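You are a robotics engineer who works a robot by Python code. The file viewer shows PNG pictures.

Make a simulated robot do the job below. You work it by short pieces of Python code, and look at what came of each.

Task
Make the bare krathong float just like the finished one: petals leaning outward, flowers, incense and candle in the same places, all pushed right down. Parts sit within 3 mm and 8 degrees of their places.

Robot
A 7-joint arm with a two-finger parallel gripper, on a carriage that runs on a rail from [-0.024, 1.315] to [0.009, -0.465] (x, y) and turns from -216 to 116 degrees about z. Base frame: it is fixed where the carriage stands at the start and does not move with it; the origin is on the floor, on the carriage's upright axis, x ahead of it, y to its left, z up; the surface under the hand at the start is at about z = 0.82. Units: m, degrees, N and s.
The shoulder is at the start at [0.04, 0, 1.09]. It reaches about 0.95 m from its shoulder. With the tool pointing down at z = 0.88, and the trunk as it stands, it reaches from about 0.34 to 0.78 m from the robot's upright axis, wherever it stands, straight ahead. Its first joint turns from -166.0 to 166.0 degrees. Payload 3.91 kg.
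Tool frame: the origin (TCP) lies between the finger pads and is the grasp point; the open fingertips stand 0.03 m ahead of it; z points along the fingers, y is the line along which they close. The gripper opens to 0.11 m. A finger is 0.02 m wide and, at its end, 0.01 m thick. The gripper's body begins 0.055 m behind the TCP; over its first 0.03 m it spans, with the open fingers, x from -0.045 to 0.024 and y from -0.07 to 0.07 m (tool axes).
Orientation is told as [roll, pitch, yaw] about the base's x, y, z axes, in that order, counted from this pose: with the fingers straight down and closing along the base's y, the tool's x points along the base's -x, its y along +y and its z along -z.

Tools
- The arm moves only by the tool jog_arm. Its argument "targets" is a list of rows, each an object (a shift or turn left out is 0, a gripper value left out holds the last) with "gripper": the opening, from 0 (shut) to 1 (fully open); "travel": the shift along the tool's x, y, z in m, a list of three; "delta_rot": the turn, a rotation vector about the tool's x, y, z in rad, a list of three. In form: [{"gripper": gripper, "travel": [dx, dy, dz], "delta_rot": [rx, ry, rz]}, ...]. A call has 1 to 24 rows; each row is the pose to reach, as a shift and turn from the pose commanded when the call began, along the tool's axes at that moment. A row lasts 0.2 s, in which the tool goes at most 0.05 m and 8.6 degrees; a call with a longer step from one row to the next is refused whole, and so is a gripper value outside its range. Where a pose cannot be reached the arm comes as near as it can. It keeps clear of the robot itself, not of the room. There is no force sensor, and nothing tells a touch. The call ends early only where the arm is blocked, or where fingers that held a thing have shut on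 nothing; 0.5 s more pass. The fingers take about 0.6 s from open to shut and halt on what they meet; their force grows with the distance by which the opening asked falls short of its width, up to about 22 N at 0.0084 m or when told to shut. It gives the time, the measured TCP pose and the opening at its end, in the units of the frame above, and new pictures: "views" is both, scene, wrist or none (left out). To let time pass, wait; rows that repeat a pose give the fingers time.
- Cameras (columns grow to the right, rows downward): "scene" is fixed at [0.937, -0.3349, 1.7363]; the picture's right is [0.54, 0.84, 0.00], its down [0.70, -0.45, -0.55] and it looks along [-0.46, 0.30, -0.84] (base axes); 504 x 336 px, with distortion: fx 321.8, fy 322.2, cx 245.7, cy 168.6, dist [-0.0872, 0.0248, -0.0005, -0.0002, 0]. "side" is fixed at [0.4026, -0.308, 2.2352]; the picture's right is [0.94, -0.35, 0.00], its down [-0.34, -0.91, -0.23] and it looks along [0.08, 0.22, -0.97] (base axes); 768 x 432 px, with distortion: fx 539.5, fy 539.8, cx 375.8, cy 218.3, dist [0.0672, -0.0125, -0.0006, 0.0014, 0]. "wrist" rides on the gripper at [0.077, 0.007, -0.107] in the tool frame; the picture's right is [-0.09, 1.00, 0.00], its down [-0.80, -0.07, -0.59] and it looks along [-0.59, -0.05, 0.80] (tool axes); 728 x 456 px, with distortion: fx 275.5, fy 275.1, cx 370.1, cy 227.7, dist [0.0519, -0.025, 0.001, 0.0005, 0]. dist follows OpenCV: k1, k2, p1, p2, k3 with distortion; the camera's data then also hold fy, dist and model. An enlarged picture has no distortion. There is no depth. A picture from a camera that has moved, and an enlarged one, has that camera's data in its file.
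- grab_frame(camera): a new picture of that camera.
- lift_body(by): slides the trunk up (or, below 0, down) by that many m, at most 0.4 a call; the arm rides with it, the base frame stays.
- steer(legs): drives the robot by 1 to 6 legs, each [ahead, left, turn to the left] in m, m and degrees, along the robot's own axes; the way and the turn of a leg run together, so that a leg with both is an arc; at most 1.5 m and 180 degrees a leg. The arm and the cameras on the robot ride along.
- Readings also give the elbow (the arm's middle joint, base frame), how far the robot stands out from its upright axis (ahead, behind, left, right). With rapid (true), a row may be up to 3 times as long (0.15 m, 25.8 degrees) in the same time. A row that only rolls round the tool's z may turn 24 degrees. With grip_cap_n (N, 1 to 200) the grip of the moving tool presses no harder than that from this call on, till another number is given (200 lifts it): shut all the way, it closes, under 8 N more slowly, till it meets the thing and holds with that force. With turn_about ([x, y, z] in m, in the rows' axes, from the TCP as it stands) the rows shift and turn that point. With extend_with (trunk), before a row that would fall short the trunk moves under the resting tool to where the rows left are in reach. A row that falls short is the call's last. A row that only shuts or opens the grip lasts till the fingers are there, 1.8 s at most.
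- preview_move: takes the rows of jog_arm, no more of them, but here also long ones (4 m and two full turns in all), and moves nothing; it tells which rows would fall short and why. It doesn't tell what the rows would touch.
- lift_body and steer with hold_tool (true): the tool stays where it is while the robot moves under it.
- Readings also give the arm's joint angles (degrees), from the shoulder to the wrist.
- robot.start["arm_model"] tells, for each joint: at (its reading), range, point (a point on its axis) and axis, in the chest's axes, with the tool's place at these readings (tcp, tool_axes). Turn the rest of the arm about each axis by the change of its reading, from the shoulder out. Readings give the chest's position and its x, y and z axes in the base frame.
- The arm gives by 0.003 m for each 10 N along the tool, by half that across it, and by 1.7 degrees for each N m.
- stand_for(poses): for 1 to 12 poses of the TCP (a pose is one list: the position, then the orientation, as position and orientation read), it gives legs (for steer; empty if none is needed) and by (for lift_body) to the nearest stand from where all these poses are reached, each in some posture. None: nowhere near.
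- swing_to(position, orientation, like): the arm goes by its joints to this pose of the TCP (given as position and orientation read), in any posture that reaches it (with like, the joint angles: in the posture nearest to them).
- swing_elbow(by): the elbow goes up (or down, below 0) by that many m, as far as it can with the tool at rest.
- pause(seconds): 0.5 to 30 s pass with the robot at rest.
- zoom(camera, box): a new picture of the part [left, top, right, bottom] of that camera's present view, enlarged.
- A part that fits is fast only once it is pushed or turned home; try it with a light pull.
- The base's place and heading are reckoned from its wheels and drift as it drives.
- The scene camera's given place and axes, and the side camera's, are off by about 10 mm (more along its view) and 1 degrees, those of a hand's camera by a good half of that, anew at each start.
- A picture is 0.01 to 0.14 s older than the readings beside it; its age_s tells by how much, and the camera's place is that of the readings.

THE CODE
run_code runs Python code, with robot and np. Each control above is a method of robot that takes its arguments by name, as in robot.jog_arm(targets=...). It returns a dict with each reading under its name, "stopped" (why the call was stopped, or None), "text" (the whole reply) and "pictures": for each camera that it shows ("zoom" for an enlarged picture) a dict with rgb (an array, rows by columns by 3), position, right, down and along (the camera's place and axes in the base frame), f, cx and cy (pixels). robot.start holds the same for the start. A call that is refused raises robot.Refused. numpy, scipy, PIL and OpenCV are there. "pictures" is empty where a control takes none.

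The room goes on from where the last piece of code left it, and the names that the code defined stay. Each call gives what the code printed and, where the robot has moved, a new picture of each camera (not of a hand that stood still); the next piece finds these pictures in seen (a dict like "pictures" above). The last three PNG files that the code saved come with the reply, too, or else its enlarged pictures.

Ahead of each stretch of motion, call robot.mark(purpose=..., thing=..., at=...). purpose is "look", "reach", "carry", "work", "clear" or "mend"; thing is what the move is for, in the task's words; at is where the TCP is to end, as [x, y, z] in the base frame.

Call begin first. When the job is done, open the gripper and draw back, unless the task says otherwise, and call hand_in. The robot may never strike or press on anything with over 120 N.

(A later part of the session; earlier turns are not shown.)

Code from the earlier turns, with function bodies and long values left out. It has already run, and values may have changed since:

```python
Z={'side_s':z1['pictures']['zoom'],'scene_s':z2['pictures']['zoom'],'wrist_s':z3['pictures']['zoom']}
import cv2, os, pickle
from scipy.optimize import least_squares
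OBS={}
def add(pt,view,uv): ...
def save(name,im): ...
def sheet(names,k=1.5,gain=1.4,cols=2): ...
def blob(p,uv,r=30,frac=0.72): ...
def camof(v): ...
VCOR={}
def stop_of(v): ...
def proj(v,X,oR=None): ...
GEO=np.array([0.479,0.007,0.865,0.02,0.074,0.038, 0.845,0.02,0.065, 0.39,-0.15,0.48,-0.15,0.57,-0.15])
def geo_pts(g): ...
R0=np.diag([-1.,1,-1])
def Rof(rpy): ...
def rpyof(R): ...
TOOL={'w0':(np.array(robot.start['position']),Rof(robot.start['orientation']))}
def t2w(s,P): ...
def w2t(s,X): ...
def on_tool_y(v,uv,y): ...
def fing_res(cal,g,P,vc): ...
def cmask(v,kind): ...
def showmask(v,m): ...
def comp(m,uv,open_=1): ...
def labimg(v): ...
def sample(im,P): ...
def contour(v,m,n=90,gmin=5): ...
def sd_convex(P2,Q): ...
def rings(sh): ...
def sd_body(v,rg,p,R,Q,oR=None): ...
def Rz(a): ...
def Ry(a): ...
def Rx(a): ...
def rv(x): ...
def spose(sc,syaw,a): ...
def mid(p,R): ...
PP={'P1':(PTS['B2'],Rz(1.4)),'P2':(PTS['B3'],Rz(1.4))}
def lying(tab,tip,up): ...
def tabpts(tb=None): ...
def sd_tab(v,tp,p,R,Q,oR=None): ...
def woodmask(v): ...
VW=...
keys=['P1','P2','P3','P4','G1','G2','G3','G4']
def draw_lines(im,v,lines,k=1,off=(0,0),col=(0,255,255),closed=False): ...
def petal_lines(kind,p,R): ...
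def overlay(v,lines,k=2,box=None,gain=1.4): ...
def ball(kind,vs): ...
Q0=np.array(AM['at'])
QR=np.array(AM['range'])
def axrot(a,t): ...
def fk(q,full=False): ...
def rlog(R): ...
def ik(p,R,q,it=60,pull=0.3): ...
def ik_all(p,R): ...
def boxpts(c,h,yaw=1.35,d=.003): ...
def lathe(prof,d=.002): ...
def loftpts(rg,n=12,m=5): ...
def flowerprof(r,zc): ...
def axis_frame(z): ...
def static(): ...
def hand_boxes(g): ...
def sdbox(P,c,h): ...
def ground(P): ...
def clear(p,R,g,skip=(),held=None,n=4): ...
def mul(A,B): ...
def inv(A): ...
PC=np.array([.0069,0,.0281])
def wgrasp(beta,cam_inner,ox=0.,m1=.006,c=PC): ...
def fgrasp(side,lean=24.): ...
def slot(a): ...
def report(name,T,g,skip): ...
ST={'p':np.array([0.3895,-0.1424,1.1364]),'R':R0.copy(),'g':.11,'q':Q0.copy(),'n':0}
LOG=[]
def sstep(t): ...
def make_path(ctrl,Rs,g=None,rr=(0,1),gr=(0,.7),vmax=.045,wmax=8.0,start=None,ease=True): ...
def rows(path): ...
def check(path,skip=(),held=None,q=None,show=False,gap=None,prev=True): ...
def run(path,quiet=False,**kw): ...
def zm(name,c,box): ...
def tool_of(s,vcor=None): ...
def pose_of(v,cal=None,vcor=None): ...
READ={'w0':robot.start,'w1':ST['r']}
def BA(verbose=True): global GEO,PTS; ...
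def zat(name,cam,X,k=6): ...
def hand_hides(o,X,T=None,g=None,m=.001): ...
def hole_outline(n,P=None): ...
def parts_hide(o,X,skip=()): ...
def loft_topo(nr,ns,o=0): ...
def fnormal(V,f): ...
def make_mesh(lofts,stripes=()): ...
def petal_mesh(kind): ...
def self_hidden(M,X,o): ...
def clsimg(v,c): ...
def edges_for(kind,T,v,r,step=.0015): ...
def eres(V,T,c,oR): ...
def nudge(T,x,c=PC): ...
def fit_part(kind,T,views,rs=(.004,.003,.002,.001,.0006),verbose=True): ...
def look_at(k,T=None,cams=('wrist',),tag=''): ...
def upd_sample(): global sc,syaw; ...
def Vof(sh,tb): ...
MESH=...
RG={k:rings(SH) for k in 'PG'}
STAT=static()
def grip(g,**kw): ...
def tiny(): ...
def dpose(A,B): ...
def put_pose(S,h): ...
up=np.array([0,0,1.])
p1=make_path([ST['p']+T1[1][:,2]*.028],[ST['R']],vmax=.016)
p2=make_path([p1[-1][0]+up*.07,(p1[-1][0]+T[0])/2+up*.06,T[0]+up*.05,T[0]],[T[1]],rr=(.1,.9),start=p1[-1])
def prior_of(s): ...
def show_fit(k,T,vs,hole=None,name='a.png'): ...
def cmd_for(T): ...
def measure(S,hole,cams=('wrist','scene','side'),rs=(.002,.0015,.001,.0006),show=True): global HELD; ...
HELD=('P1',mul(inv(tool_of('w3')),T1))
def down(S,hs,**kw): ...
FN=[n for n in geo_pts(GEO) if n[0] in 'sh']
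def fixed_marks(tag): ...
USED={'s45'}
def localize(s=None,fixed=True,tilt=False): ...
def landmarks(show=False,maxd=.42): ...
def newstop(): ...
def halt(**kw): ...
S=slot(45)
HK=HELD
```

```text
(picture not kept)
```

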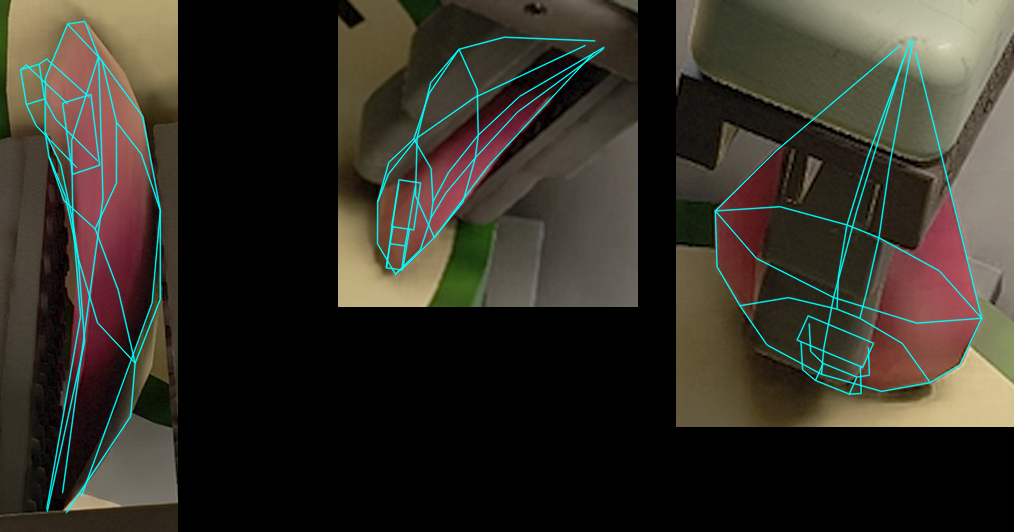

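```python
def seated(k,S,hole=None,cams=('wrist','scene','side'),show=True):
    vs=look_at(k,S,cams); T,_=fit_part(k[0],S,vs,(.003,.002,.001,.0006)); PP[k]=T; print(k,'sits',dpose(T,S))
    if show: show_fit(k,T,vs,hole)
    else: tiny()
    return T
p=ST['p']+up*.0038; R=ST['R']; e=p-R[:,2]*.085
robot.mark(purpose='clear',thing='pink petal',at=e.tolist())
PP['P1']=slot(45); HELD=None
path=[(p,R,.026),(p,R,.026)]+make_path([e],[R],g=.034,start=(p,R,.026),vmax=.03)
run(path); halt(); T=seated('P1',slot(45))
```

```text
t 18.9 read-cmd mm [-0.4 -1.  -1.1] deg [0.17 0.25 0.29] fk-cmd [ 0.1 -0.8 -1. ] gap 0.0337 q [  -2.   45.   23.   81.  -27.   82. -104.] trunk 0.055
loc 11+22 marks: true-cmd [ 0.  -0.9 -0.9] [0.22 0.15 0.14] -prior [0.1 0.4 0. ] maxres 0.9 | float moved [-0.   -0.03 -0.  ] [0.   0.   0.01]
  fit [('w12_P1', '61/186', 1.19), ('scene_w12P1', '133/200', 0.53), ('side_w12P1', '167/220', 0.44)]
P1 sits dp [-0.37 -0.14  0.05] rot [0.04 0.97 0.58]
at 19 s; pictures: scene, wrist, side, t.png, a.png
```

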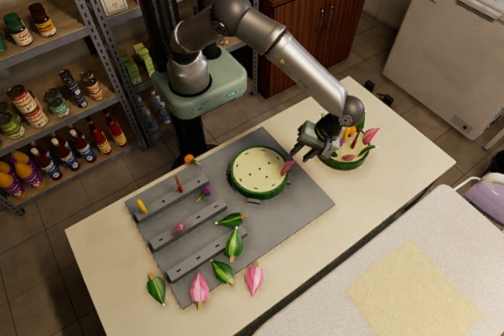

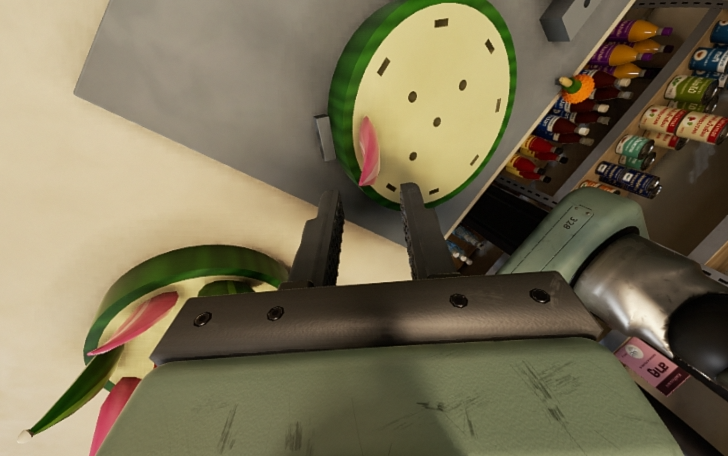

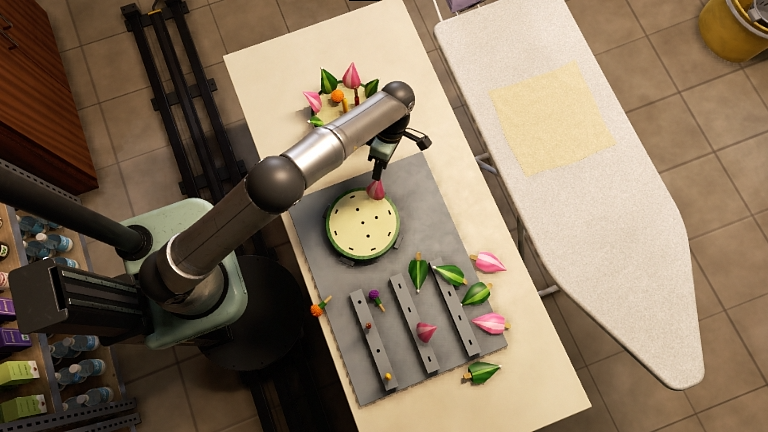

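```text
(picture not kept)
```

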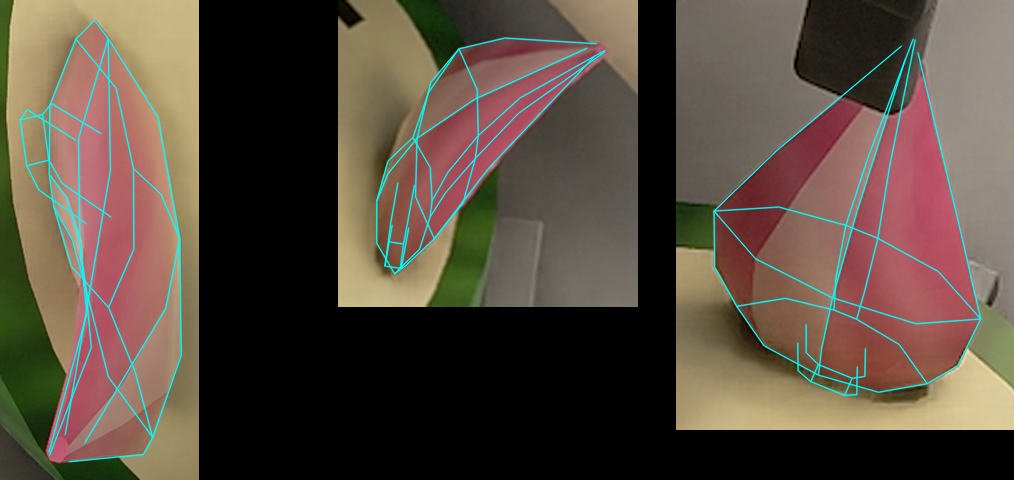

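```python
def ik(p,R,q,it=60,pull=0.3,ref=None):
    q=np.array(q,float)
    for k in range(it):
        a,Ra,J,_=fk(q,True); e=np.r_[p-a,rlog(R@Ra.T)*.3]; J=J*np.r_[1,1,1,.3,.3,.3][:,None]
        Ji=J.T@np.linalg.inv(J@J.T+1e-5*np.eye(6)); z=np.zeros(7)
        if ref is None: z[2]=-np.radians(q[2])
        else: z=np.radians(ref-q)
        dq=Ji@e+(np.eye(7)-Ji@J)@z*(pull if k<it-4 else 0); m=np.abs(dq).max()
        if m>.25: dq*=.25/m
        q=np.clip(q+np.degrees(dq),QR[:,0],QR[:,1])
    a,Ra=fk(q); return q,np.linalg.norm(np.r_[p-a,rlog(R@Ra.T)*.3])
def sim(path,q,pull=0,ref=None):
    for p,R,g in path: q,e=ik(p,R,q,6,pull,ref)
    return q
T=(LOG[0][0],LOG[0][1]); pa=make_path([T[0]-T[1][:,2]*.07,T[0]],[T[1]],rr=(0,.9),start=(np.array([0.3895,-0.1424,1.1364]),R0,.11),vmax=.02,wmax=4)
for pull in (0,.02,.1): print(pull,sim(pa,Q0,pull,Q0).round(1),sim(p1+p2,np.array(LOG[2][2]['joint angles']),pull,Q0).round(1))
for l in LOG: print(l[2]['joint angles'])
for k in keys[1:]:
    PP[k],_=fit_part(k[0],PP[k],VW[k],(.002,.001,.0006),False); p,R=PP[k]; print(k,p,'low',(p+RG[k[0]]@R.T)[...,2].min(1),'tab %.4f'%(p+tabpts()@R.T)[:,2].min())
```

```text
0 [  26.2   52.6   10.4   66.5  -16.6   87.2 -104.5] [   1.3   44.4   22.6   89.9  -27.8   74.5 -103.7]
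0.02 [  27.1   52.7   12.    66.5  -17.7   87.4 -103.9] [   2.    44.6   23.7   89.9  -28.5   74.7 -103.1]
0.1 [  27.3   52.8   12.5   66.5  -18.1   87.5 -103.6] [   2.1   44.6   23.8   89.9  -28.5   74.8 -103.1]
[26.0, 52.7, 10.2, 66.4, -16.7, 87.1, -104.5]
[28.1, 52.6, 9.9, 78.9, -17.4, 74.1, -103.2]
[28.1, 52.7, 9.9, 78.8, -17.4, 74.3, -103.3]
[1.2, 44.6, 22.5, 90.0, -27.9, 74.2, -103.4]
[0.8, 45.0, 22.2, 90.2, -28.1, 73.4, -102.3]
[0.8, 45.4, 22.2, 90.8, -28.6, 72.2, -102.5]
[0.2, 47.5, 21.7, 90.1, -29.3, 71.2, -101.9]
[0.4, 47.0, 21.8, 90.4, -29.1, 71.1, -102.0]
[0.8, 45.0, 22.3, 89.9, -28.2, 73.5, -102.8]
[0.3, 46.4, 21.8, 90.9, -29.3, 70.9, -101.7]
[-0.1, 47.6, 21.5, 90.0, -29.6, 71.3, -101.6]
[-1.8, 44.8, 23.3, 81.2, -26.8, 82.1, -104.2]
P2 [ 0.5108 -0.2984  0.8573] low [0.857  0.8688 0.8846 0.9028 0.9274] tab 0.8355
P3 [ 0.7191 -0.3496  0.8355] low [0.8294 0.832  0.8338 0.8347 0.8309] tab 0.8248
P4 [ 0.728  -0.1714  0.8282] low [0.8223 0.8243 0.8253 0.8252 0.8197] tab 0.8187
G1 [ 0.5781 -0.1239  0.8448] low [0.8396 0.8347 0.8308 0.8309 0.8363] tab 0.8427
G2 [ 0.6637 -0.2084  0.8468] low [0.8401 0.8453 0.8516 0.8593 0.8663] tab 0.8307
G3 [ 0.7153 -0.2505  0.8367] low [0.8307 0.8333 0.8349 0.8356 0.8314] tab 0.8263
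G4 [ 0.5951 -0.433   0.8325] low [0.8272 0.8225 0.819  0.8192 0.8251] tab 0.8304
at 19 s; pictures: none, as the robot has not moved
```

```python
ZT,ZM=.8189,.8308; upd_sample(); STAT=static(); PP['C']=(PTS['A4'],np.eye(3)); PP['I']=(PTS['A2'],np.eye(3))
def swing(R):
    z=R[:,2]; a=np.cross(-up,z); n=np.linalg.norm(a); v=a/n*np.arctan2(n,-z[2]) if n>1e-9 else np.zeros(3); M=rv(v).T@R@R0.T
    return v,np.degrees(np.arctan2(M[1,0],M[0,0]))
def turn(Ra,Rb,wind=0,tr=(0,1),via=None,yr=(0,1)):
    (va,ya),(vb,yb)=swing(Ra),swing(Rb); dy=(yb-ya+180)%360-180+360*wind; out=[]
    for t in np.linspace(0,1,41)[1:]:
        u=t if tr==(0,1) else sstep((t-tr[0])/(tr[1]-tr[0])); v=va+(vb-va)*u; w=t if yr==(0,1) else sstep((t-yr[0])/(yr[1]-yr[0]))
        if via is not None: v=v+4*u*(1-u)*np.radians(np.r_[via,0])
        out.append(rv(v)@Rz(ya+dy*w)@R0)
    return out
def check(path,skip=(),held=None,q=None,show=False,gap=None,prev=True,n=5):
    q=ST['q'] if q is None else q; worst={}; qs=[q]; last=fk(q)
    for i,(p,R,g) in enumerate(path):
        q,e=ik((p+last[0])/2,rv(rlog(R@last[1].T)/2)@last[1],q,4,0); q,e=ik(p,R,q,8,0); qs.append(q); last=(p,R)
        if e>5e-4: print('IK short',i,round(e,4),q.round(0))
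        if show: print(i,p,q.round(0))
        for d,a,b in clear(p,R,gap or g,skip,held,6):
            kk=(a=='HELD',b)
            if kk not in worst or d<worst[kk][0]: worst[kk]=(d,a,b,i)
    qs=np.array(qs); print(len(path),'rows; end q',q.round(0),'elbow',fk(q,True)[3][3].round(2),'max dq',np.abs(np.diff(qs,axis=0)).max(0).round(0),'min|q6| %.0f'%np.abs(qs[:,5]).min()); print('   ',sorted(worst.values())[:n])
    if prev:
        k=int(np.ceil(len(path)/24)); print('   ',robot.preview_move(targets=rows(path[::-1][::k][::-1]))['text'])
    return q
def low_grasp(k,beta,cam_inner,g=.058,want=.0015,m1max=.008,roll=1.,bias=0.):
    best=None
    for ox in np.arange(-.008,.0081,.0005):
        for m1 in np.arange(.001,m1max+1e-5,.0005):
            T=mul(PP[k],wgrasp(beta,cam_inner,ox,m1))
            if roll!=1:
                c=mul(PP[k],(PC,np.eye(3)))[0]; y=T[1][:,1]; yh=y*[1,1,0]; Q=rv(np.cross(y,yh/np.linalg.norm(yh))*(1-roll)); T=(c+Q@(T[0]-c),Q@T[1])
            P=T[0]+np.array([(x,s*y,.03) for x in(-.01,.01) for s in(-1,1) for y in(.025,g/2+.01)])@T[1].T
            if (P[:,2]-ground(P)).min()<want: continue
            m2=.01-abs(ox); sc_=min(m1,m2-bias)+.1*(m1+m2)
            if best is None or sc_>best[0]: best=(sc_,T,ox,m1)
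    print(k,'grasp ox %.4f m1 %.4f tilt %.0f'%(best[2],best[3],np.degrees(np.arccos(-best[1][1][2,2]))),clear(*best[1],g,n=4)); return best[1]
Tg=low_grasp('P4',70,False,.06,.002); pre=Tg[0]+up*.03
pa=make_path([ST['p']-ST['R'][:,2]*.04,pre+[-.04,.03,.07],pre],turn(ST['R'],Tg[1]),g=.064,rr=(.05,.9)); q=check(pa)
H=('P4',mul(inv(Tg),PP['P4'])); Tp=mul((slot(315)[0]+up*.028,slot(315)[1]),inv(H[1]))
for rr in ((.1,.9),(.35,.95),(.05,.6)):
    pb=make_path([Tg[0]+[-.01,0,.08],(Tg[0]+Tp[0])/2+up*.12,Tp[0]+up*.07,Tp[0]],turn(Tg[1],Tp[1]),rr=rr,start=(*Tg,.05)); check(pb,['P4'],H,q,prev=False)
```

```text
P4 grasp ox 0.0000 m1 0.0080 tilt 1 [(4.0, 'tip-', 'P4'), (4.2, 'tip+', 'ground'), (4.9, 'tip-', 'ground'), (13.9, 'tip+', 'G3')]
11 rows; end q [  22.   75.   26.   34.  -26.   73. -146.] elbow [ 0.39 -0.13  1.15] max dq [ 4.  6.  1. 10.  1.  4.  5.] min|q6| 67
    [(21.0, 'tip+', 'G3', 10), (22.2, 'tip+', 'P4', 10), (28.0, 'tip-', 'P1', 0), (29.9, 'tip+', 'ground', 9), (37.3, 'tip+', 'G2', 8)]
    every row is in reach
14 rows; end q [ -34.   42.  -18.  133. -115.   56.   -1.] elbow [0.28 0.15 1.35] max dq [14. 10. 13. 16. 20. 11. 25.] min|q6| 22
    [(6.3, 'HELD', 'float', 13), (15.8, 'HELD', 'ground', 0), (19.4, 'tip+', 'G3', 0), (19.4, 'tip+', 'ground', 0), (29.7, 'rail', 'P1', 13)]
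15 rows; end q [ -25.   40.   -8.  133. -115.   62.   -5.] elbow [0.29 0.11 1.36] max dq [11.  9. 10. 14. 19. 11. 23.] min|q6| 27
    [(6.3, 'HELD', 'float', 14), (16.0, 'HELD', 'ground', 0), (19.5, 'tip+', 'G3', 0), (19.7, 'tip+', 'ground', 0), (29.7, 'rail', 'P1', 14)]
15 rows; end q [ -46.   46.  -32.  133. -114.   47.    4.] elbow [0.26 0.2  1.33] max dq [21.  9. 25. 14. 27. 14. 39.] min|q6| 7
    [(6.3, 'HELD', 'float', 14), (16.4, 'HELD', 'ground', 0), (19.7, 'tip+', 'G3', 0), (20.1, 'tip+', 'ground', 0), (29.7, 'rail', 'P1', 14)]
at 19 s; pictures: scene, wrist, side
```

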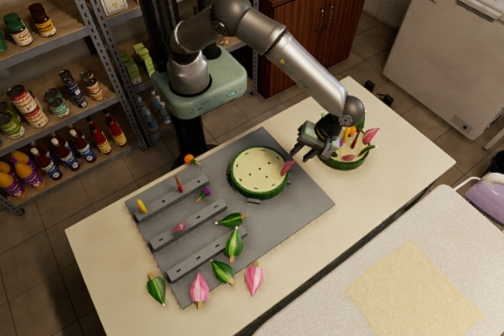

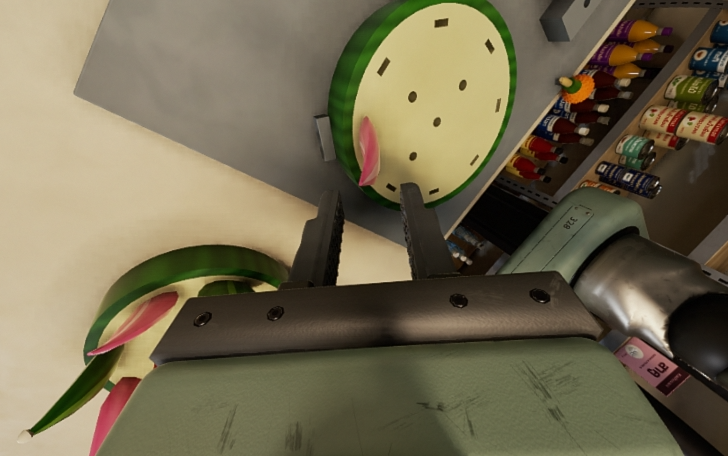

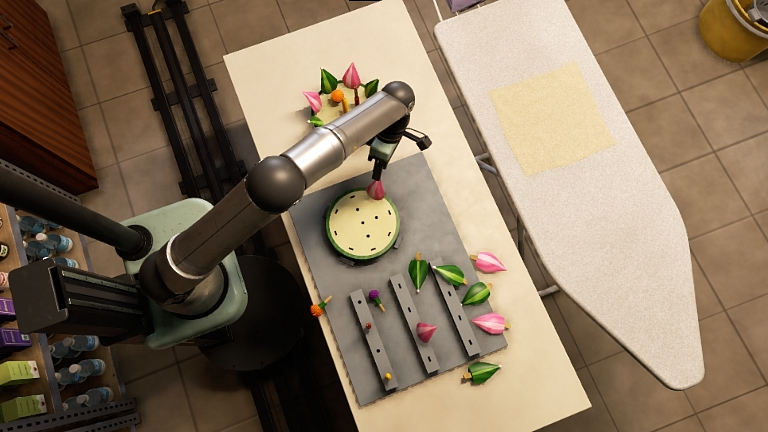

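```python
robot.mark(purpose='reach',thing='pink petal lying on the table',at=Tg[0].tolist())
run(pa); halt()
def relook(k,show=True):
    vs=look_at(k,PP[k],('wrist',)); T,_=fit_part(k[0],PP[k],VW[k]+vs,(.002,.001,.0006)); print(k,'moved',dpose(T,PP[k])); PP[k]=T
    if show: show_fit(k,T,vs)
relook('P4')
```

```text
t 21.5 read-cmd mm [-0.3 -2.9 -0.2] deg [ 0.02  0.12 -0.11] fk-cmd [-0.5 -3.3  0.3] gap 0.0627 q [  22.   76.   25.   33.  -26.   74. -146.] trunk 0.055
loc 1+19 marks: true-cmd [-1.1 -2.7  0.7] [ 0.05  0.22 -0.14] -prior [-0.5  0.4  0.6] maxres 1.5 | float moved [ 0.01 -0.   -0.  ] [-0.    0.   -0.01]
  fit [('side_1', '270/282', 0.57), ('scene_2', '275/279', 0.94), ('w1_P4', '227/232', 0.65), ('w13_P4', '178/274', 1.67)]
P4 moved dp [-0.08 -0.11  0.1 ] rot [ 0.03 -0.07 -0.05]
at 21 s; pictures: scene, wrist, side, t.png, a.png
```

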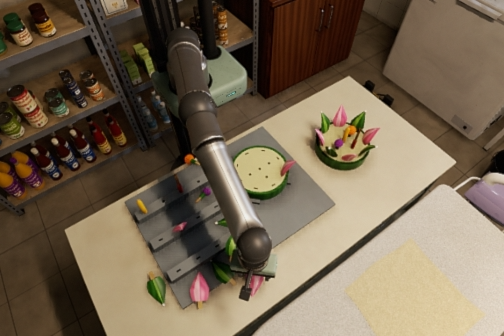

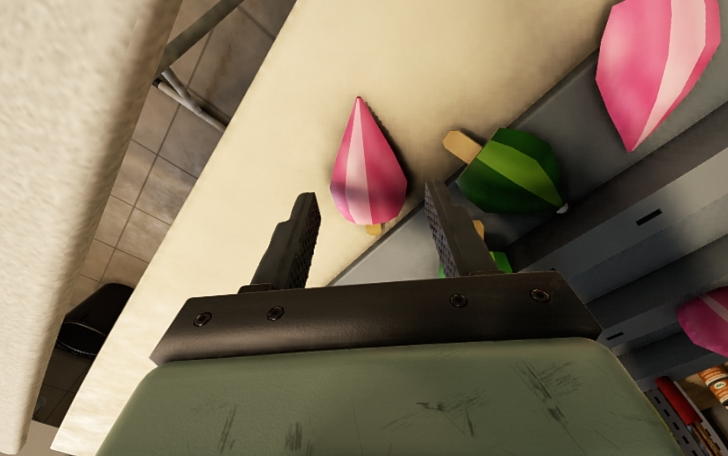

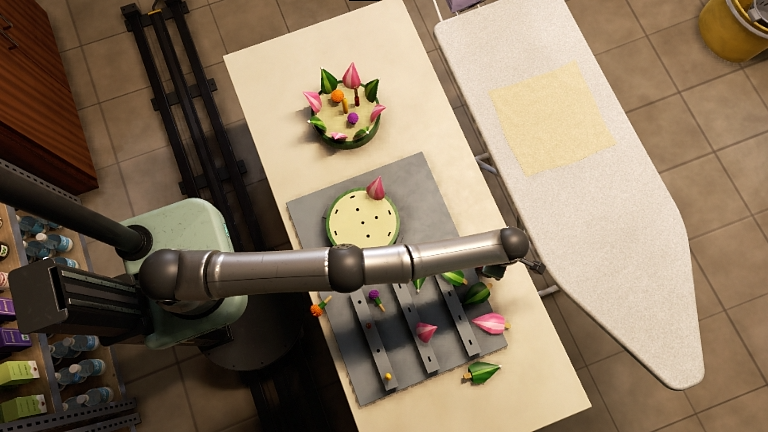

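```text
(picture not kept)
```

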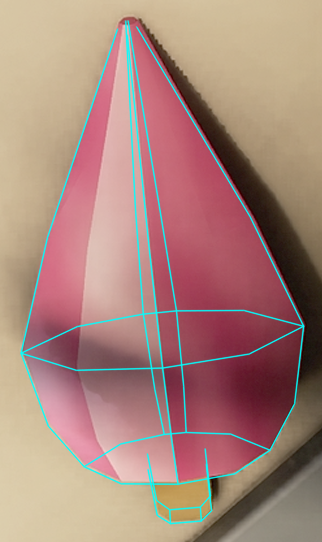

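```python
def cmd_for(T,k=.5):
    c=VCOR[ST['s']]*k; return (T[0]-c[:3],rv(c[3:]).T@T[1])
def tiny(): save('a.png',np.zeros((8,8,3),np.uint8))
Tg=mul(PP['P4'],wgrasp(70,False,.002,.008)); T=cmd_for(Tg)
run(make_path([T[0]],[T[1]],vmax=.018)); A=fk(ST['q']); print('vertex mid in tool',mul(inv(A),mul(PP['P4'],(PC,np.eye(3))))[0])
grip(0.); halt(); HELD=('P4',mul(inv(tool_of(ST['s'])),PP['P4'])); T1=measure(None,None,rs=(.004,.003,.002,.001,.0006))
```

```text
t 22.5 read-cmd mm [ 0.2 -0.8  0.5] deg [ 0.11  0.39 -0.13] fk-cmd [ 0.3 -0.9  0.2] gap 0.0627 q [  22.   78.   25.   34.  -26.   71. -146.] trunk 0.055
vertex mid in tool [0.0018 0.0009 0.0218]
t 23.6 read-cmd mm [ 0.4 -0.3  0.9] deg [-0.15 -0.04 -0.03] fk-cmd [0.7 0.  0.4] gap 0.0504 q [  22.   77.   25.   35.  -26.   70. -145.] trunk 0.055
loc 0+19 marks: true-cmd [ 0.4 -0.5  0.3] [-0.14 -0.09 -0.04] -prior [0. 0. 0.] maxres 0.5 | float moved [-0. -0. -0.] [-0.  0. -0.]
  fit [('w14_P4', '245/251', 0.48), ('scene_w14P4', '14/14', 0.25), ('side_w14P4', '2/54', 2.9)]
in-hand change dp [-0.64  1.31  1.15] rot [-0.02  0.17  0.51]
at 24 s; pictures: scene, wrist, side, a.png
```

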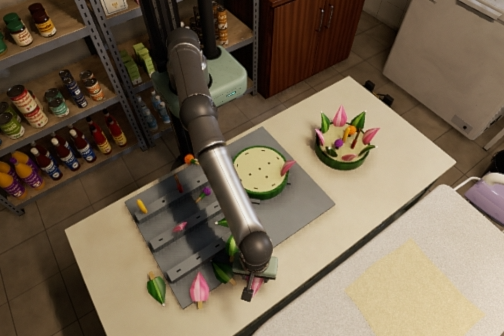

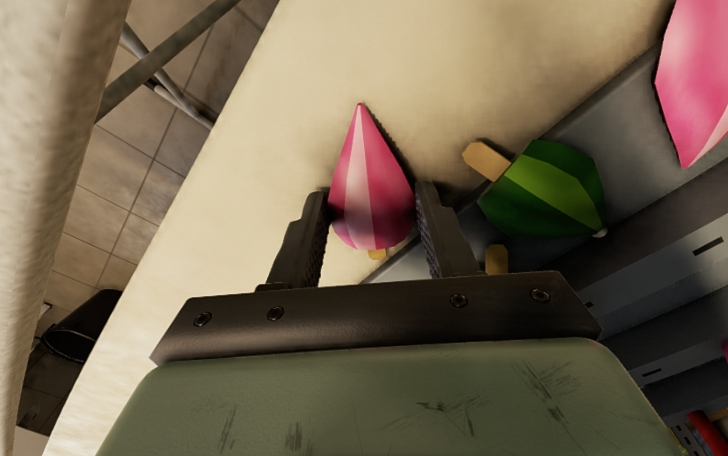

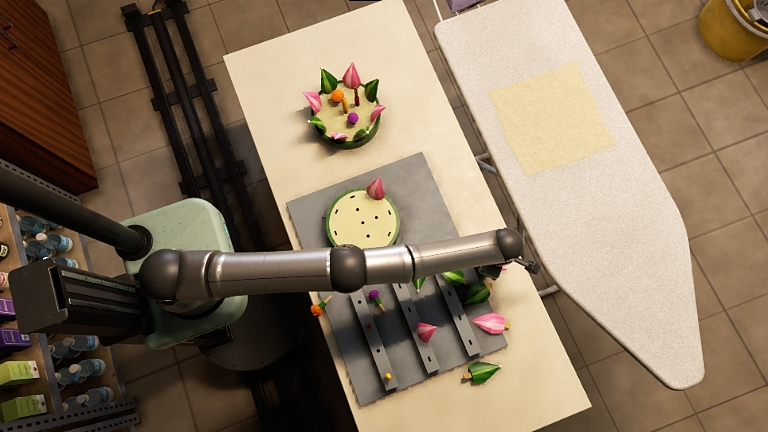

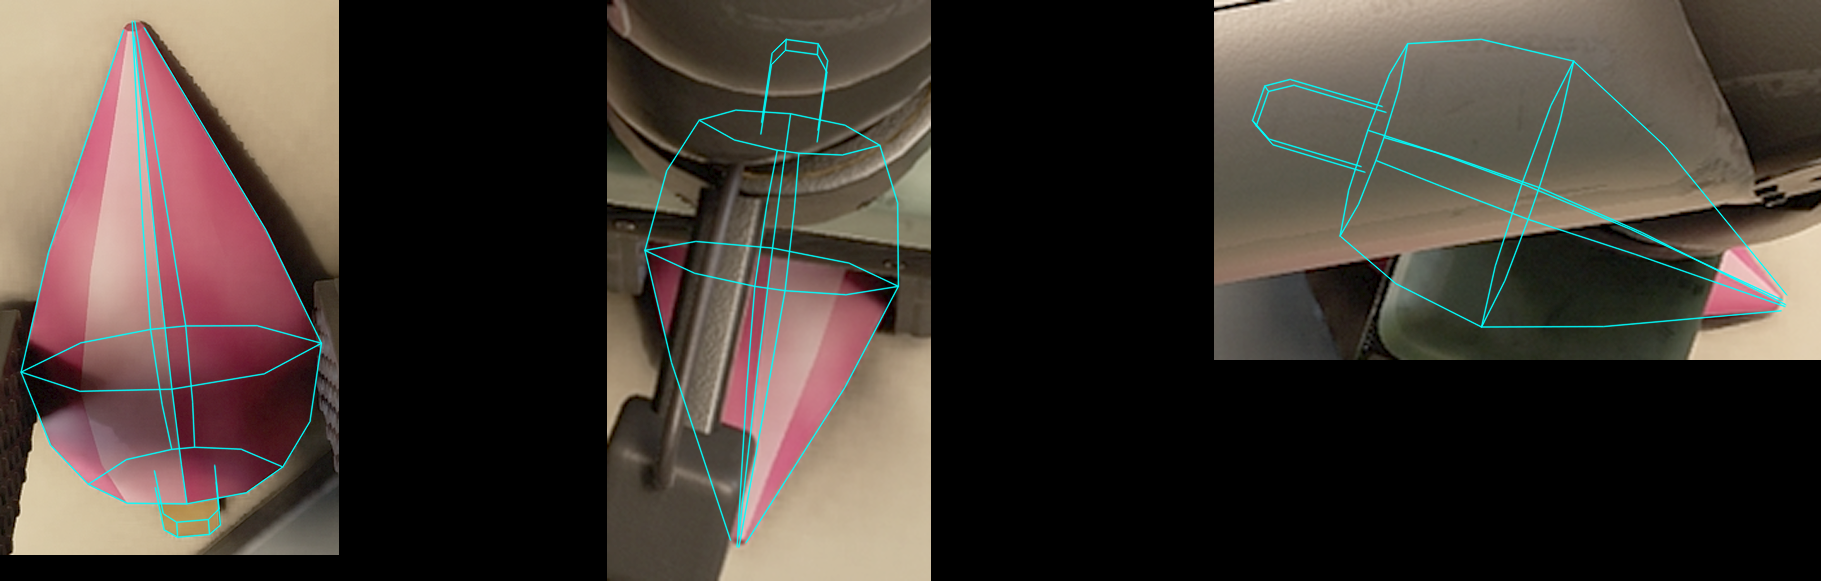

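```python
def show_fit(k,T,vs,hole=None,name='a.png'):
    L=(petal_lines(k[0],*T) if k[0] in 'PG' else part_lines(k,T))+([np.r_[hole_outline(hole),hole_outline(hole)[:1]]] if hole else [])
    save(name,sheet([overlay(v,L,1. if camof(v)=='wrist' else 1.7,gain=1.6) for v in vs],cols=len(vs)))
S=slot(315); Tp=put_pose(S,.029); p=ST['p']
pb=make_path([p+[-.01,0,.08],(p+Tp[0])/2+up*.12,Tp[0]+up*.07,Tp[0]],turn(ST['R'],Tp[1]),rr=(.3,.92),wmax=5.5); check(pb,['P4'],HELD,gap=.0504)
robot.mark(purpose='carry',thing='pink petal',at=put_pose(S,0)[0].tolist())
run(pb); halt(); T1=measure(slot(315),'s315',rs=(.004,.003,.002,.001,.0006))
```

```text
18 rows; end q [ -27.   41.  -11.  132. -114.   61.   -4.] elbow [0.29 0.12 1.35] max dq [ 8.  8.  8. 12. 14.  8. 17.] min|q6| 26
    [(7.3, 'HELD', 'float', 17), (17.6, 'HELD', 'ground', 0), (20.1, 'tip+', 'ground', 0), (21.1, 'tip+', 'G3', 0), (28.0, 'rail', 'P1', 17)]
    every row is in reach
t 27.5 read-cmd mm [-1.8  0.3  0.3] deg [-0.01  0.04 -0.1 ] fk-cmd [-2.1 -1.2  0.3] gap 0.0504 q [ -26.   41.   -9.  132. -114.   62.   -4.] trunk 0.055
loc 5+3 marks: true-cmd [-2.9 -0.2  0.1] [ 0.07  0.16 -0.16] -prior [-0.7  0.8 -0.4] maxres 1.9 | float moved [-0.04 -0.15 -0.  ] [0.   0.   0.11]
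  fit [('w15_P4', '245/250', 0.46), ('scene_w15P4', '90/131', 0.56), ('side_w15P4', '156/187', 0.54)]
in-hand change dp [ 0.28  0.05 -0.22] rot [0.04 0.5  0.06]
to place dp [-1.82 -2.17 28.87] rot [-0.02  0.66 -0.21] tab end [-2.07 -2.18  6.88]
at 28 s; pictures: scene, wrist, side, a.png
```

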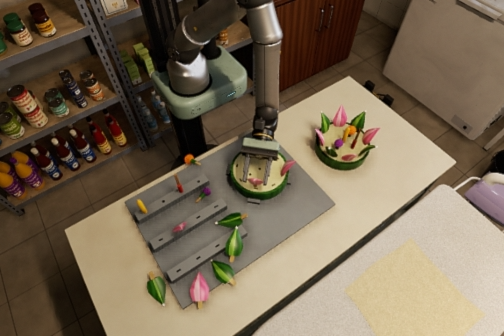

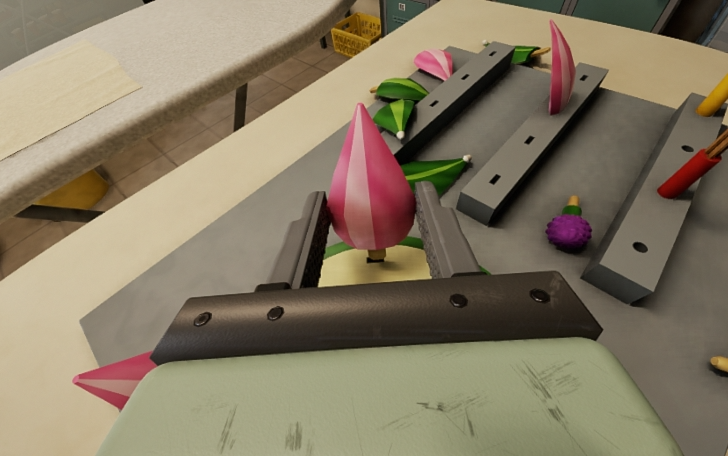

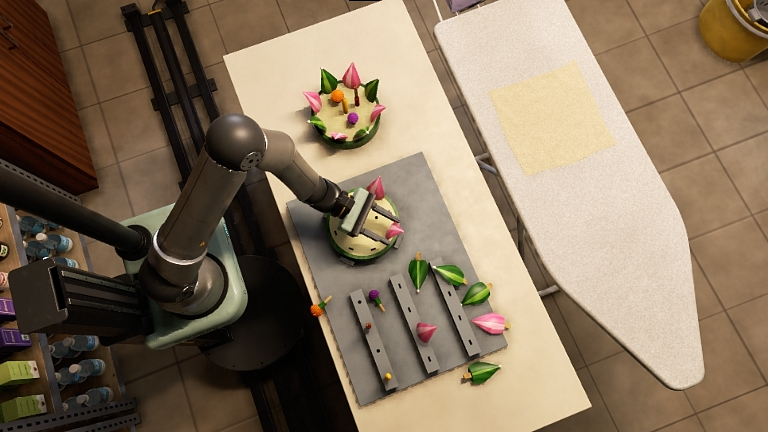

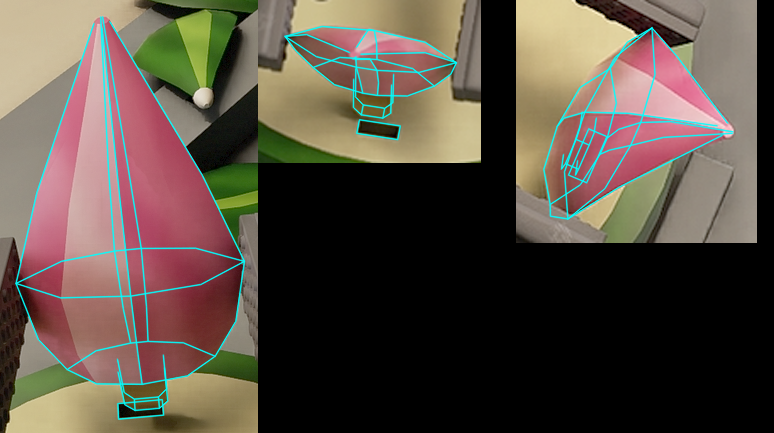

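```python
def tab_err(T1,S): return S[1].T@(T1[0]-T1[1][:,2]*.022-S[0])*1000
S=slot(315); T=cmd_for(put_pose(S,.024)); run(make_path([T[0]],[T[1]],vmax=.005)); halt(); S=slot(315); T1=measure(S,'s315'); e=tab_err(T1,S)
if abs(e[0])<1.3 and abs(e[1])<1.8:
    down(S,[23,21,18,15]); halt(); S=slot(315); T1=measure(S,'s315')
```

```text
t 28.5 read-cmd mm [-1.  -0.5 -1.6] deg [ 0.28  0.14 -0.24] fk-cmd [-0.7 -0.5 -0.8] gap 0.0504 q [ -26.   42.   -9.  132. -115.   63.   -3.] trunk 0.055
loc 5+3 marks: true-cmd [-1.4 -0.2 -0.7] [ 0.34  0.19 -0.29] -prior [-0.7  0.7 -0.1] maxres 1.8 | float moved [-0.01  0.02 -0.  ] [-0.    0.    0.01]
  fit [('w16_P4', '245/250', 0.43), ('scene_w16P4', '88/122', 0.44), ('side_w16P4', '155/191', 1.4)]
in-hand change dp [-0.02 -0.    0.02] rot [ 0.05 -0.19  0.11]
to place dp [-0.07 -0.11 23.15] rot [ 0.2   0.1  -0.11] tab end [-0.11 -0.03  1.15]
t 29.6 read-cmd mm [-1.  -0.1 -1.2] deg [ 0.28  0.03 -0.2 ] fk-cmd [-0.9 -0.6 -1. ] gap 0.0504 q [ -26.   44.   -9.  132. -115.   63.   -2.] trunk 0.055
loc 5+5 marks: true-cmd [-1.5  0.2 -1.1] [ 0.3   0.08 -0.24] -prior [-0.7  0.7 -0.1] maxres 1.8 | float moved [ 0.05  0.21 -0.  ] [ 0.    0.   -0.17]
  fit [('w17_P4', '225/250', 0.48), ('scene_w17P4', '107/145', 0.48), ('side_w17P4', '150/191', 0.99)]
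in-hand change dp [ 0.23  0.02 -0.06] rot [ 0.01 -0.45 -0.01]
to place dp [-0.51 -0.24 14.17] rot [ 0.12 -0.38  0.07] tab end [-0.36 -0.19 -7.83]
at 30 s; pictures: scene, wrist, side, a.png
```

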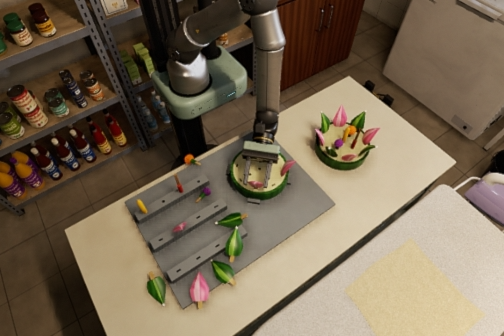

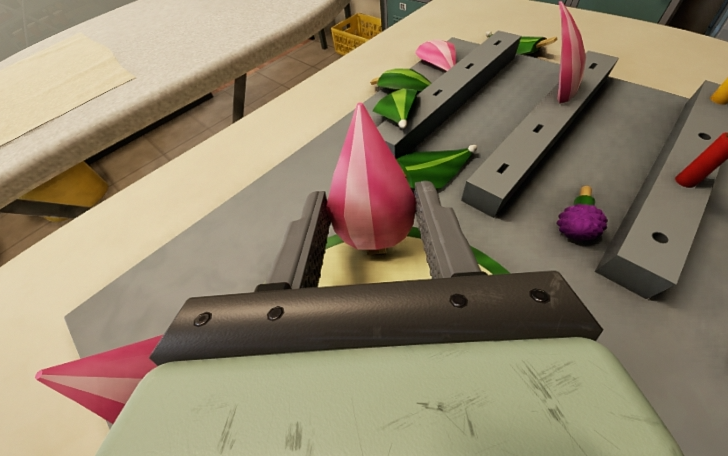

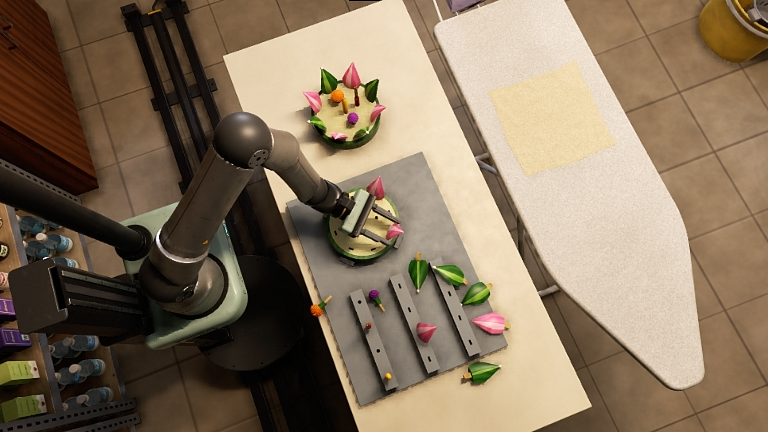

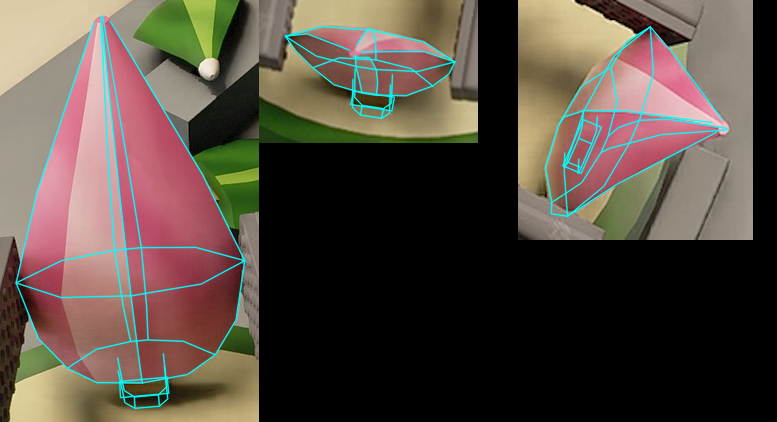

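```python
USED.add('s315'); robot.mark(purpose='work',thing='pink petal, pushed right down',at=put_pose(S,0)[0].tolist())
down(S,[11,6,2,-1,-2.8]); halt(); S=slot(315); T1=measure(S,'s315',show=False); c=VCOR[ST['s']][2]
run([(ST['p']+up*c,ST['R'],0),(ST['p']+up*(c+.0025),ST['R'],0)]); halt(tilt=True); T1=measure(S,'s315')
```

```text
t 30.8 read-cmd mm [ 0.3 -0.4  3.2] deg [-0.02 -0.39 -0.02] fk-cmd [ 0.7 -0.3  2.3] gap 0.0504 q [ -25.   46.   -8.  130. -116.   64.   -1.] trunk 0.055
loc 6+5 marks: true-cmd [-0.5  0.1  2.3] [ 0.09 -0.29 -0.05] -prior [-0.8  0.7 -0.3] maxres 2.0 | float moved [-0.    0.04 -0.  ] [-0.    0.   -0.09]
  fit [('w18_P4', '222/250', 0.45), ('scene_w18P4', '80/153', 0.53), ('side_w18P4', '157/190', 0.49)]
in-hand change dp [-0.07  0.02  0.03] rot [-0.05  0.4  -0.11]
to place dp [0.32 0.43 0.15] rot [0.13 0.13 0.04] tab end [  0.27   0.49 -21.85]
t 31.5 read-cmd mm [-0.3  0.6 -0. ] deg [ 0.26  0.04 -0.1 ] fk-cmd [-0.4 -0.1 -0.2] gap 0.0504 q [ -25.   45.   -8.  131. -115.   63.   -1.] trunk 0.055
loc 5+5 marks: true-cmd [-0.7  0.7 -0.5] [ 0.31  0.11 -0.09] -prior [-0.5  0.8 -0.5] maxres 2.1 | float moved [-0.05  0.04  0.05] [0.23 0.26 0.07]
  fit [('w19_P4', '224/250', 0.43), ('scene_w19P4', '81/157', 0.54), ('side_w19P4', '150/190', 1.1)]
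in-hand change dp [ 0.01  0.02 -0.08] rot [ 0.11 -0.06  0.17]
to place dp [-0.45  0.65  1.98] rot [0.12 0.5  0.18] tab end [ -0.64   0.69 -20.02]
at 32 s; pictures: scene, wrist, side, a.png
```

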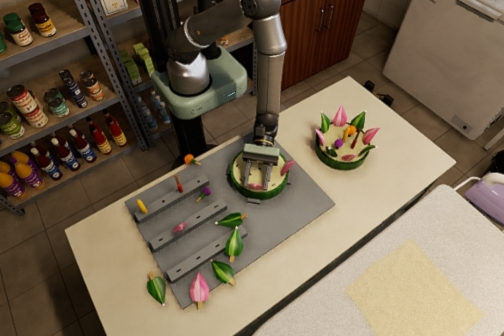

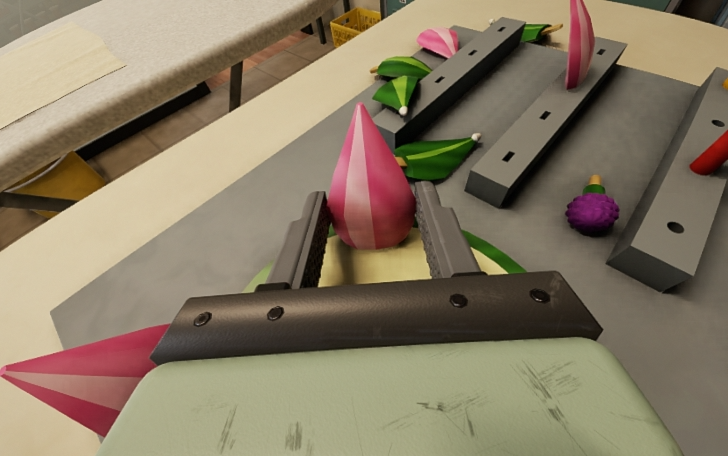

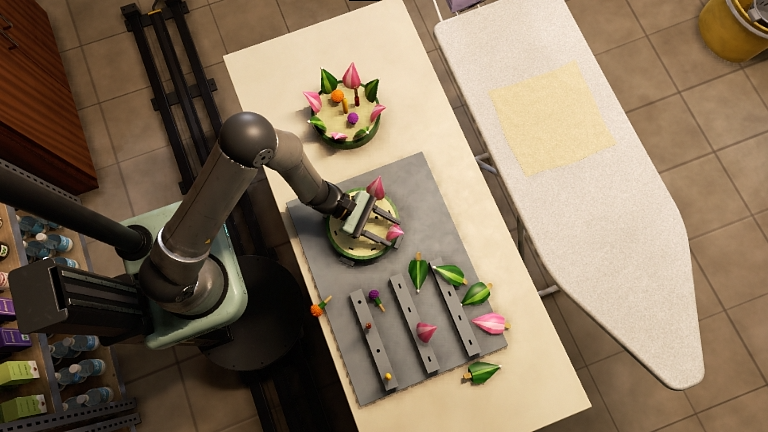

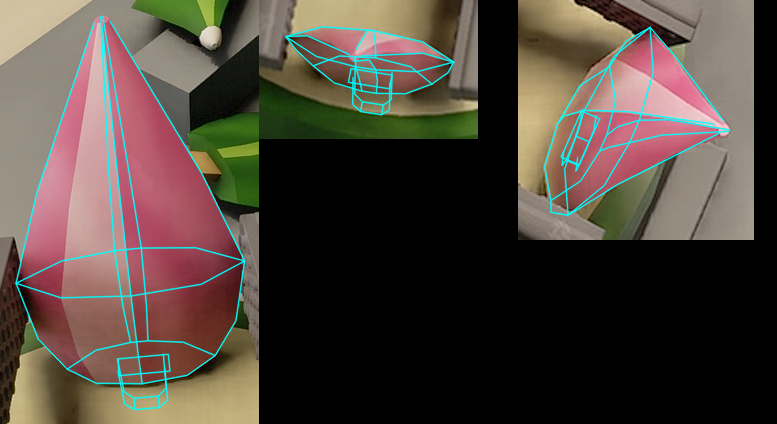

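```python
down(S,[0,-1.5])
robot.mark(purpose='clear',thing='pink petal',at=(ST['p']+up*.001).tolist())
run([(ST['p']+up*.001,ST['R'],.06)]); HELD=None; PP['P4']=slot(315); halt(); seated('P4',slot(315),show=False)
def lring(prof,n=20): a=np.arange(n)*2*np.pi/n; return np.array([np.c_[r*np.cos(a),r*np.sin(a),np.full(n,z)] for r,z in prof])*1e-3
PEG=[(2.3,-22),(4,-18.5),(4,0)]
FL={'O':np.array([7,7.5,10.,15.5,31.,15.]),'V':np.array([7,7.5,10.,12.6,29.,12.])}
def flower_lofts(k,f=None):
    r0,r1,r2,rh,zc_,hz=FL[k] if f is None else f
    return [(lring(PEG),'wood'),(lring([(r0,0),(r1,10),(r2,19)]),'green'),(lring([(rh*np.sin(a),zc_-hz*np.cos(a)) for a in np.linspace(.35,np.pi-.15,10)]),'orange' if k=='O' else 'purple')]
LOFT={'C':[(lring(PEG),'wood'),(lring([(7,0),(7,35),(7,71),(2.5,76)]),'yellow')],'I':[(lring(PEG),'wood'),(lring([(6.5,0),(6.5,20),(6.5,40)]),'red')]}
def remesh():
    for k in 'OV': LOFT[k]=flower_lofts(k)
    for k in 'OVCI': MESH[k]=make_mesh(LOFT[k])
remesh()
def woodmask(v):
    hsv=cv2.cvtColor(cv2.GaussianBlur(Z[v]['rgb'],(0,0),0.6),cv2.COLOR_RGB2HSV).astype(int)
    return (hsv[...,0]>10)&(hsv[...,0]<22)&(hsv[...,1]>125)&(hsv[...,2]>14)
def sil_lines(k,T,v):
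    M=MESH[k]; o=T[1].T@(pose_of(v)[0]-T[0]); fr=((o-M['C'])*M['N']).sum(1)
    return [T[0]+M['V'][[a,b]]@T[1].T for (a,b),(f1,f2) in M['E'].items() if fr[f1]*fr[f2]<0]
def fit_tiles(k,T,vs,hole=None): return [overlay(v,(petal_lines(k[0],*T) if k[0] in 'PG' else sil_lines(k,T,v))+([np.r_[hole_outline(hole),hole_outline(hole)[:1]]] if hole else []),1. if camof(v)=='wrist' else 1.7,gain=1.6) for v in vs]
def show_fit(k,T,vs,hole=None,name='a.png'): save(name,sheet(fit_tiles(k,T,vs,hole),cols=len(vs)))
VW['V']=['side_4','scene_4','w0_3','w2_P1']+look_at('V'); VW['O']=['side_4','scene_4','w0_5']; tiles=[]
for k in 'VO':
    PP[k]=(PP[k][0]-up*.0014,PP[k][1])
    for it in range(3):
        PP[k],Cs=fit_part(k,PP[k],VW[k],(.003,.002,.0015),it==2)
        s=least_squares(lambda x:np.concatenate([eres(np.vstack([L.reshape(-1,3) for L,_ in flower_lofts(k,FL[k]+x[6:])]),nudge(PP[k],x[:6]*np.r_[[.001]*3,[.02]*3]),c,pose_of(c['v']))*np.where(np.isin(c['cl'],['wood','green']),1,.3) for c in Cs]+[x*.5]),np.zeros(12),loss='soft_l1')
        FL[k]=FL[k]+s.x[6:]; PP[k]=nudge(PP[k],s.x[:6]*np.r_[[.001]*3,[.02]*3]); remesh()
    print(k,FL[k],PP[k][0],PP[k][1][:,2],'head',PP[k][0]+PP[k][1][:,2]*FL[k][4]/1000); tiles+=fit_tiles(k,PP[k],VW[k])
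save('a.png',sheet(tiles,cols=4))
```

```text
t 32.1 read-cmd mm [0.8 0.3 1.9] deg [-0.21 -0.26  0.05] fk-cmd [-0.2  0.4  1. ] gap 0.0504 q [ -26.   46.   -8.  131. -116.   64.   -1.] trunk 0.055
t 32.7 read-cmd mm [ 0.2 -1.  -0.2] deg [0.09 0.14 0.26] fk-cmd [-0.3 -0.5 -0.1] gap 0.0596 q [ -25.   46.   -8.  131. -116.   64.   -1.] trunk 0.055
loc 6+3 marks: true-cmd [-1.6 -0.7 -0.5] [0.16 0.16 0.27] -prior [-1.3  0.2 -0.3] maxres 3.3 | float moved [ 0.09  0.03 -0.  ] [ 0.   -0.   -0.03]
  fit [('w20_P4', '244/272', 0.47), ('scene_w20P4', '88/170', 0.49), ('side_w20P4', '167/219', 0.64)]
P4 sits dp [-0.57 -0.44  0.27] rot [0.11 0.46 0.31]
  fit [('side_4', '82/100', 0.56), ('scene_4', '86/114', 1.01), ('w0_3', '75/110', 1.1), ('w2_P1', '83/123', 0.97), ('w20_V', '44/96', 1.85)]
V [ 6.9444  6.736   8.9978 14.4056 27.5972 13.0634] [ 0.4443 -0.1938  0.8385] [-0.2049  0.9588  0.1969] head [ 0.4387 -0.1674  0.8439]
  fit [('side_4', '103/120', 0.94), ('scene_4', '104/135', 1.03), ('w0_5', '73/99', 0.9)]
O [ 6.9534  6.7734  8.5771 16.8938 30.3755 14.5789] [ 0.3152 -0.1405  0.8391] [-0.9052 -0.3956 -0.1554] head [ 0.2877 -0.1525  0.8344]
at 33 s; pictures: scene, wrist, side, a.png
```

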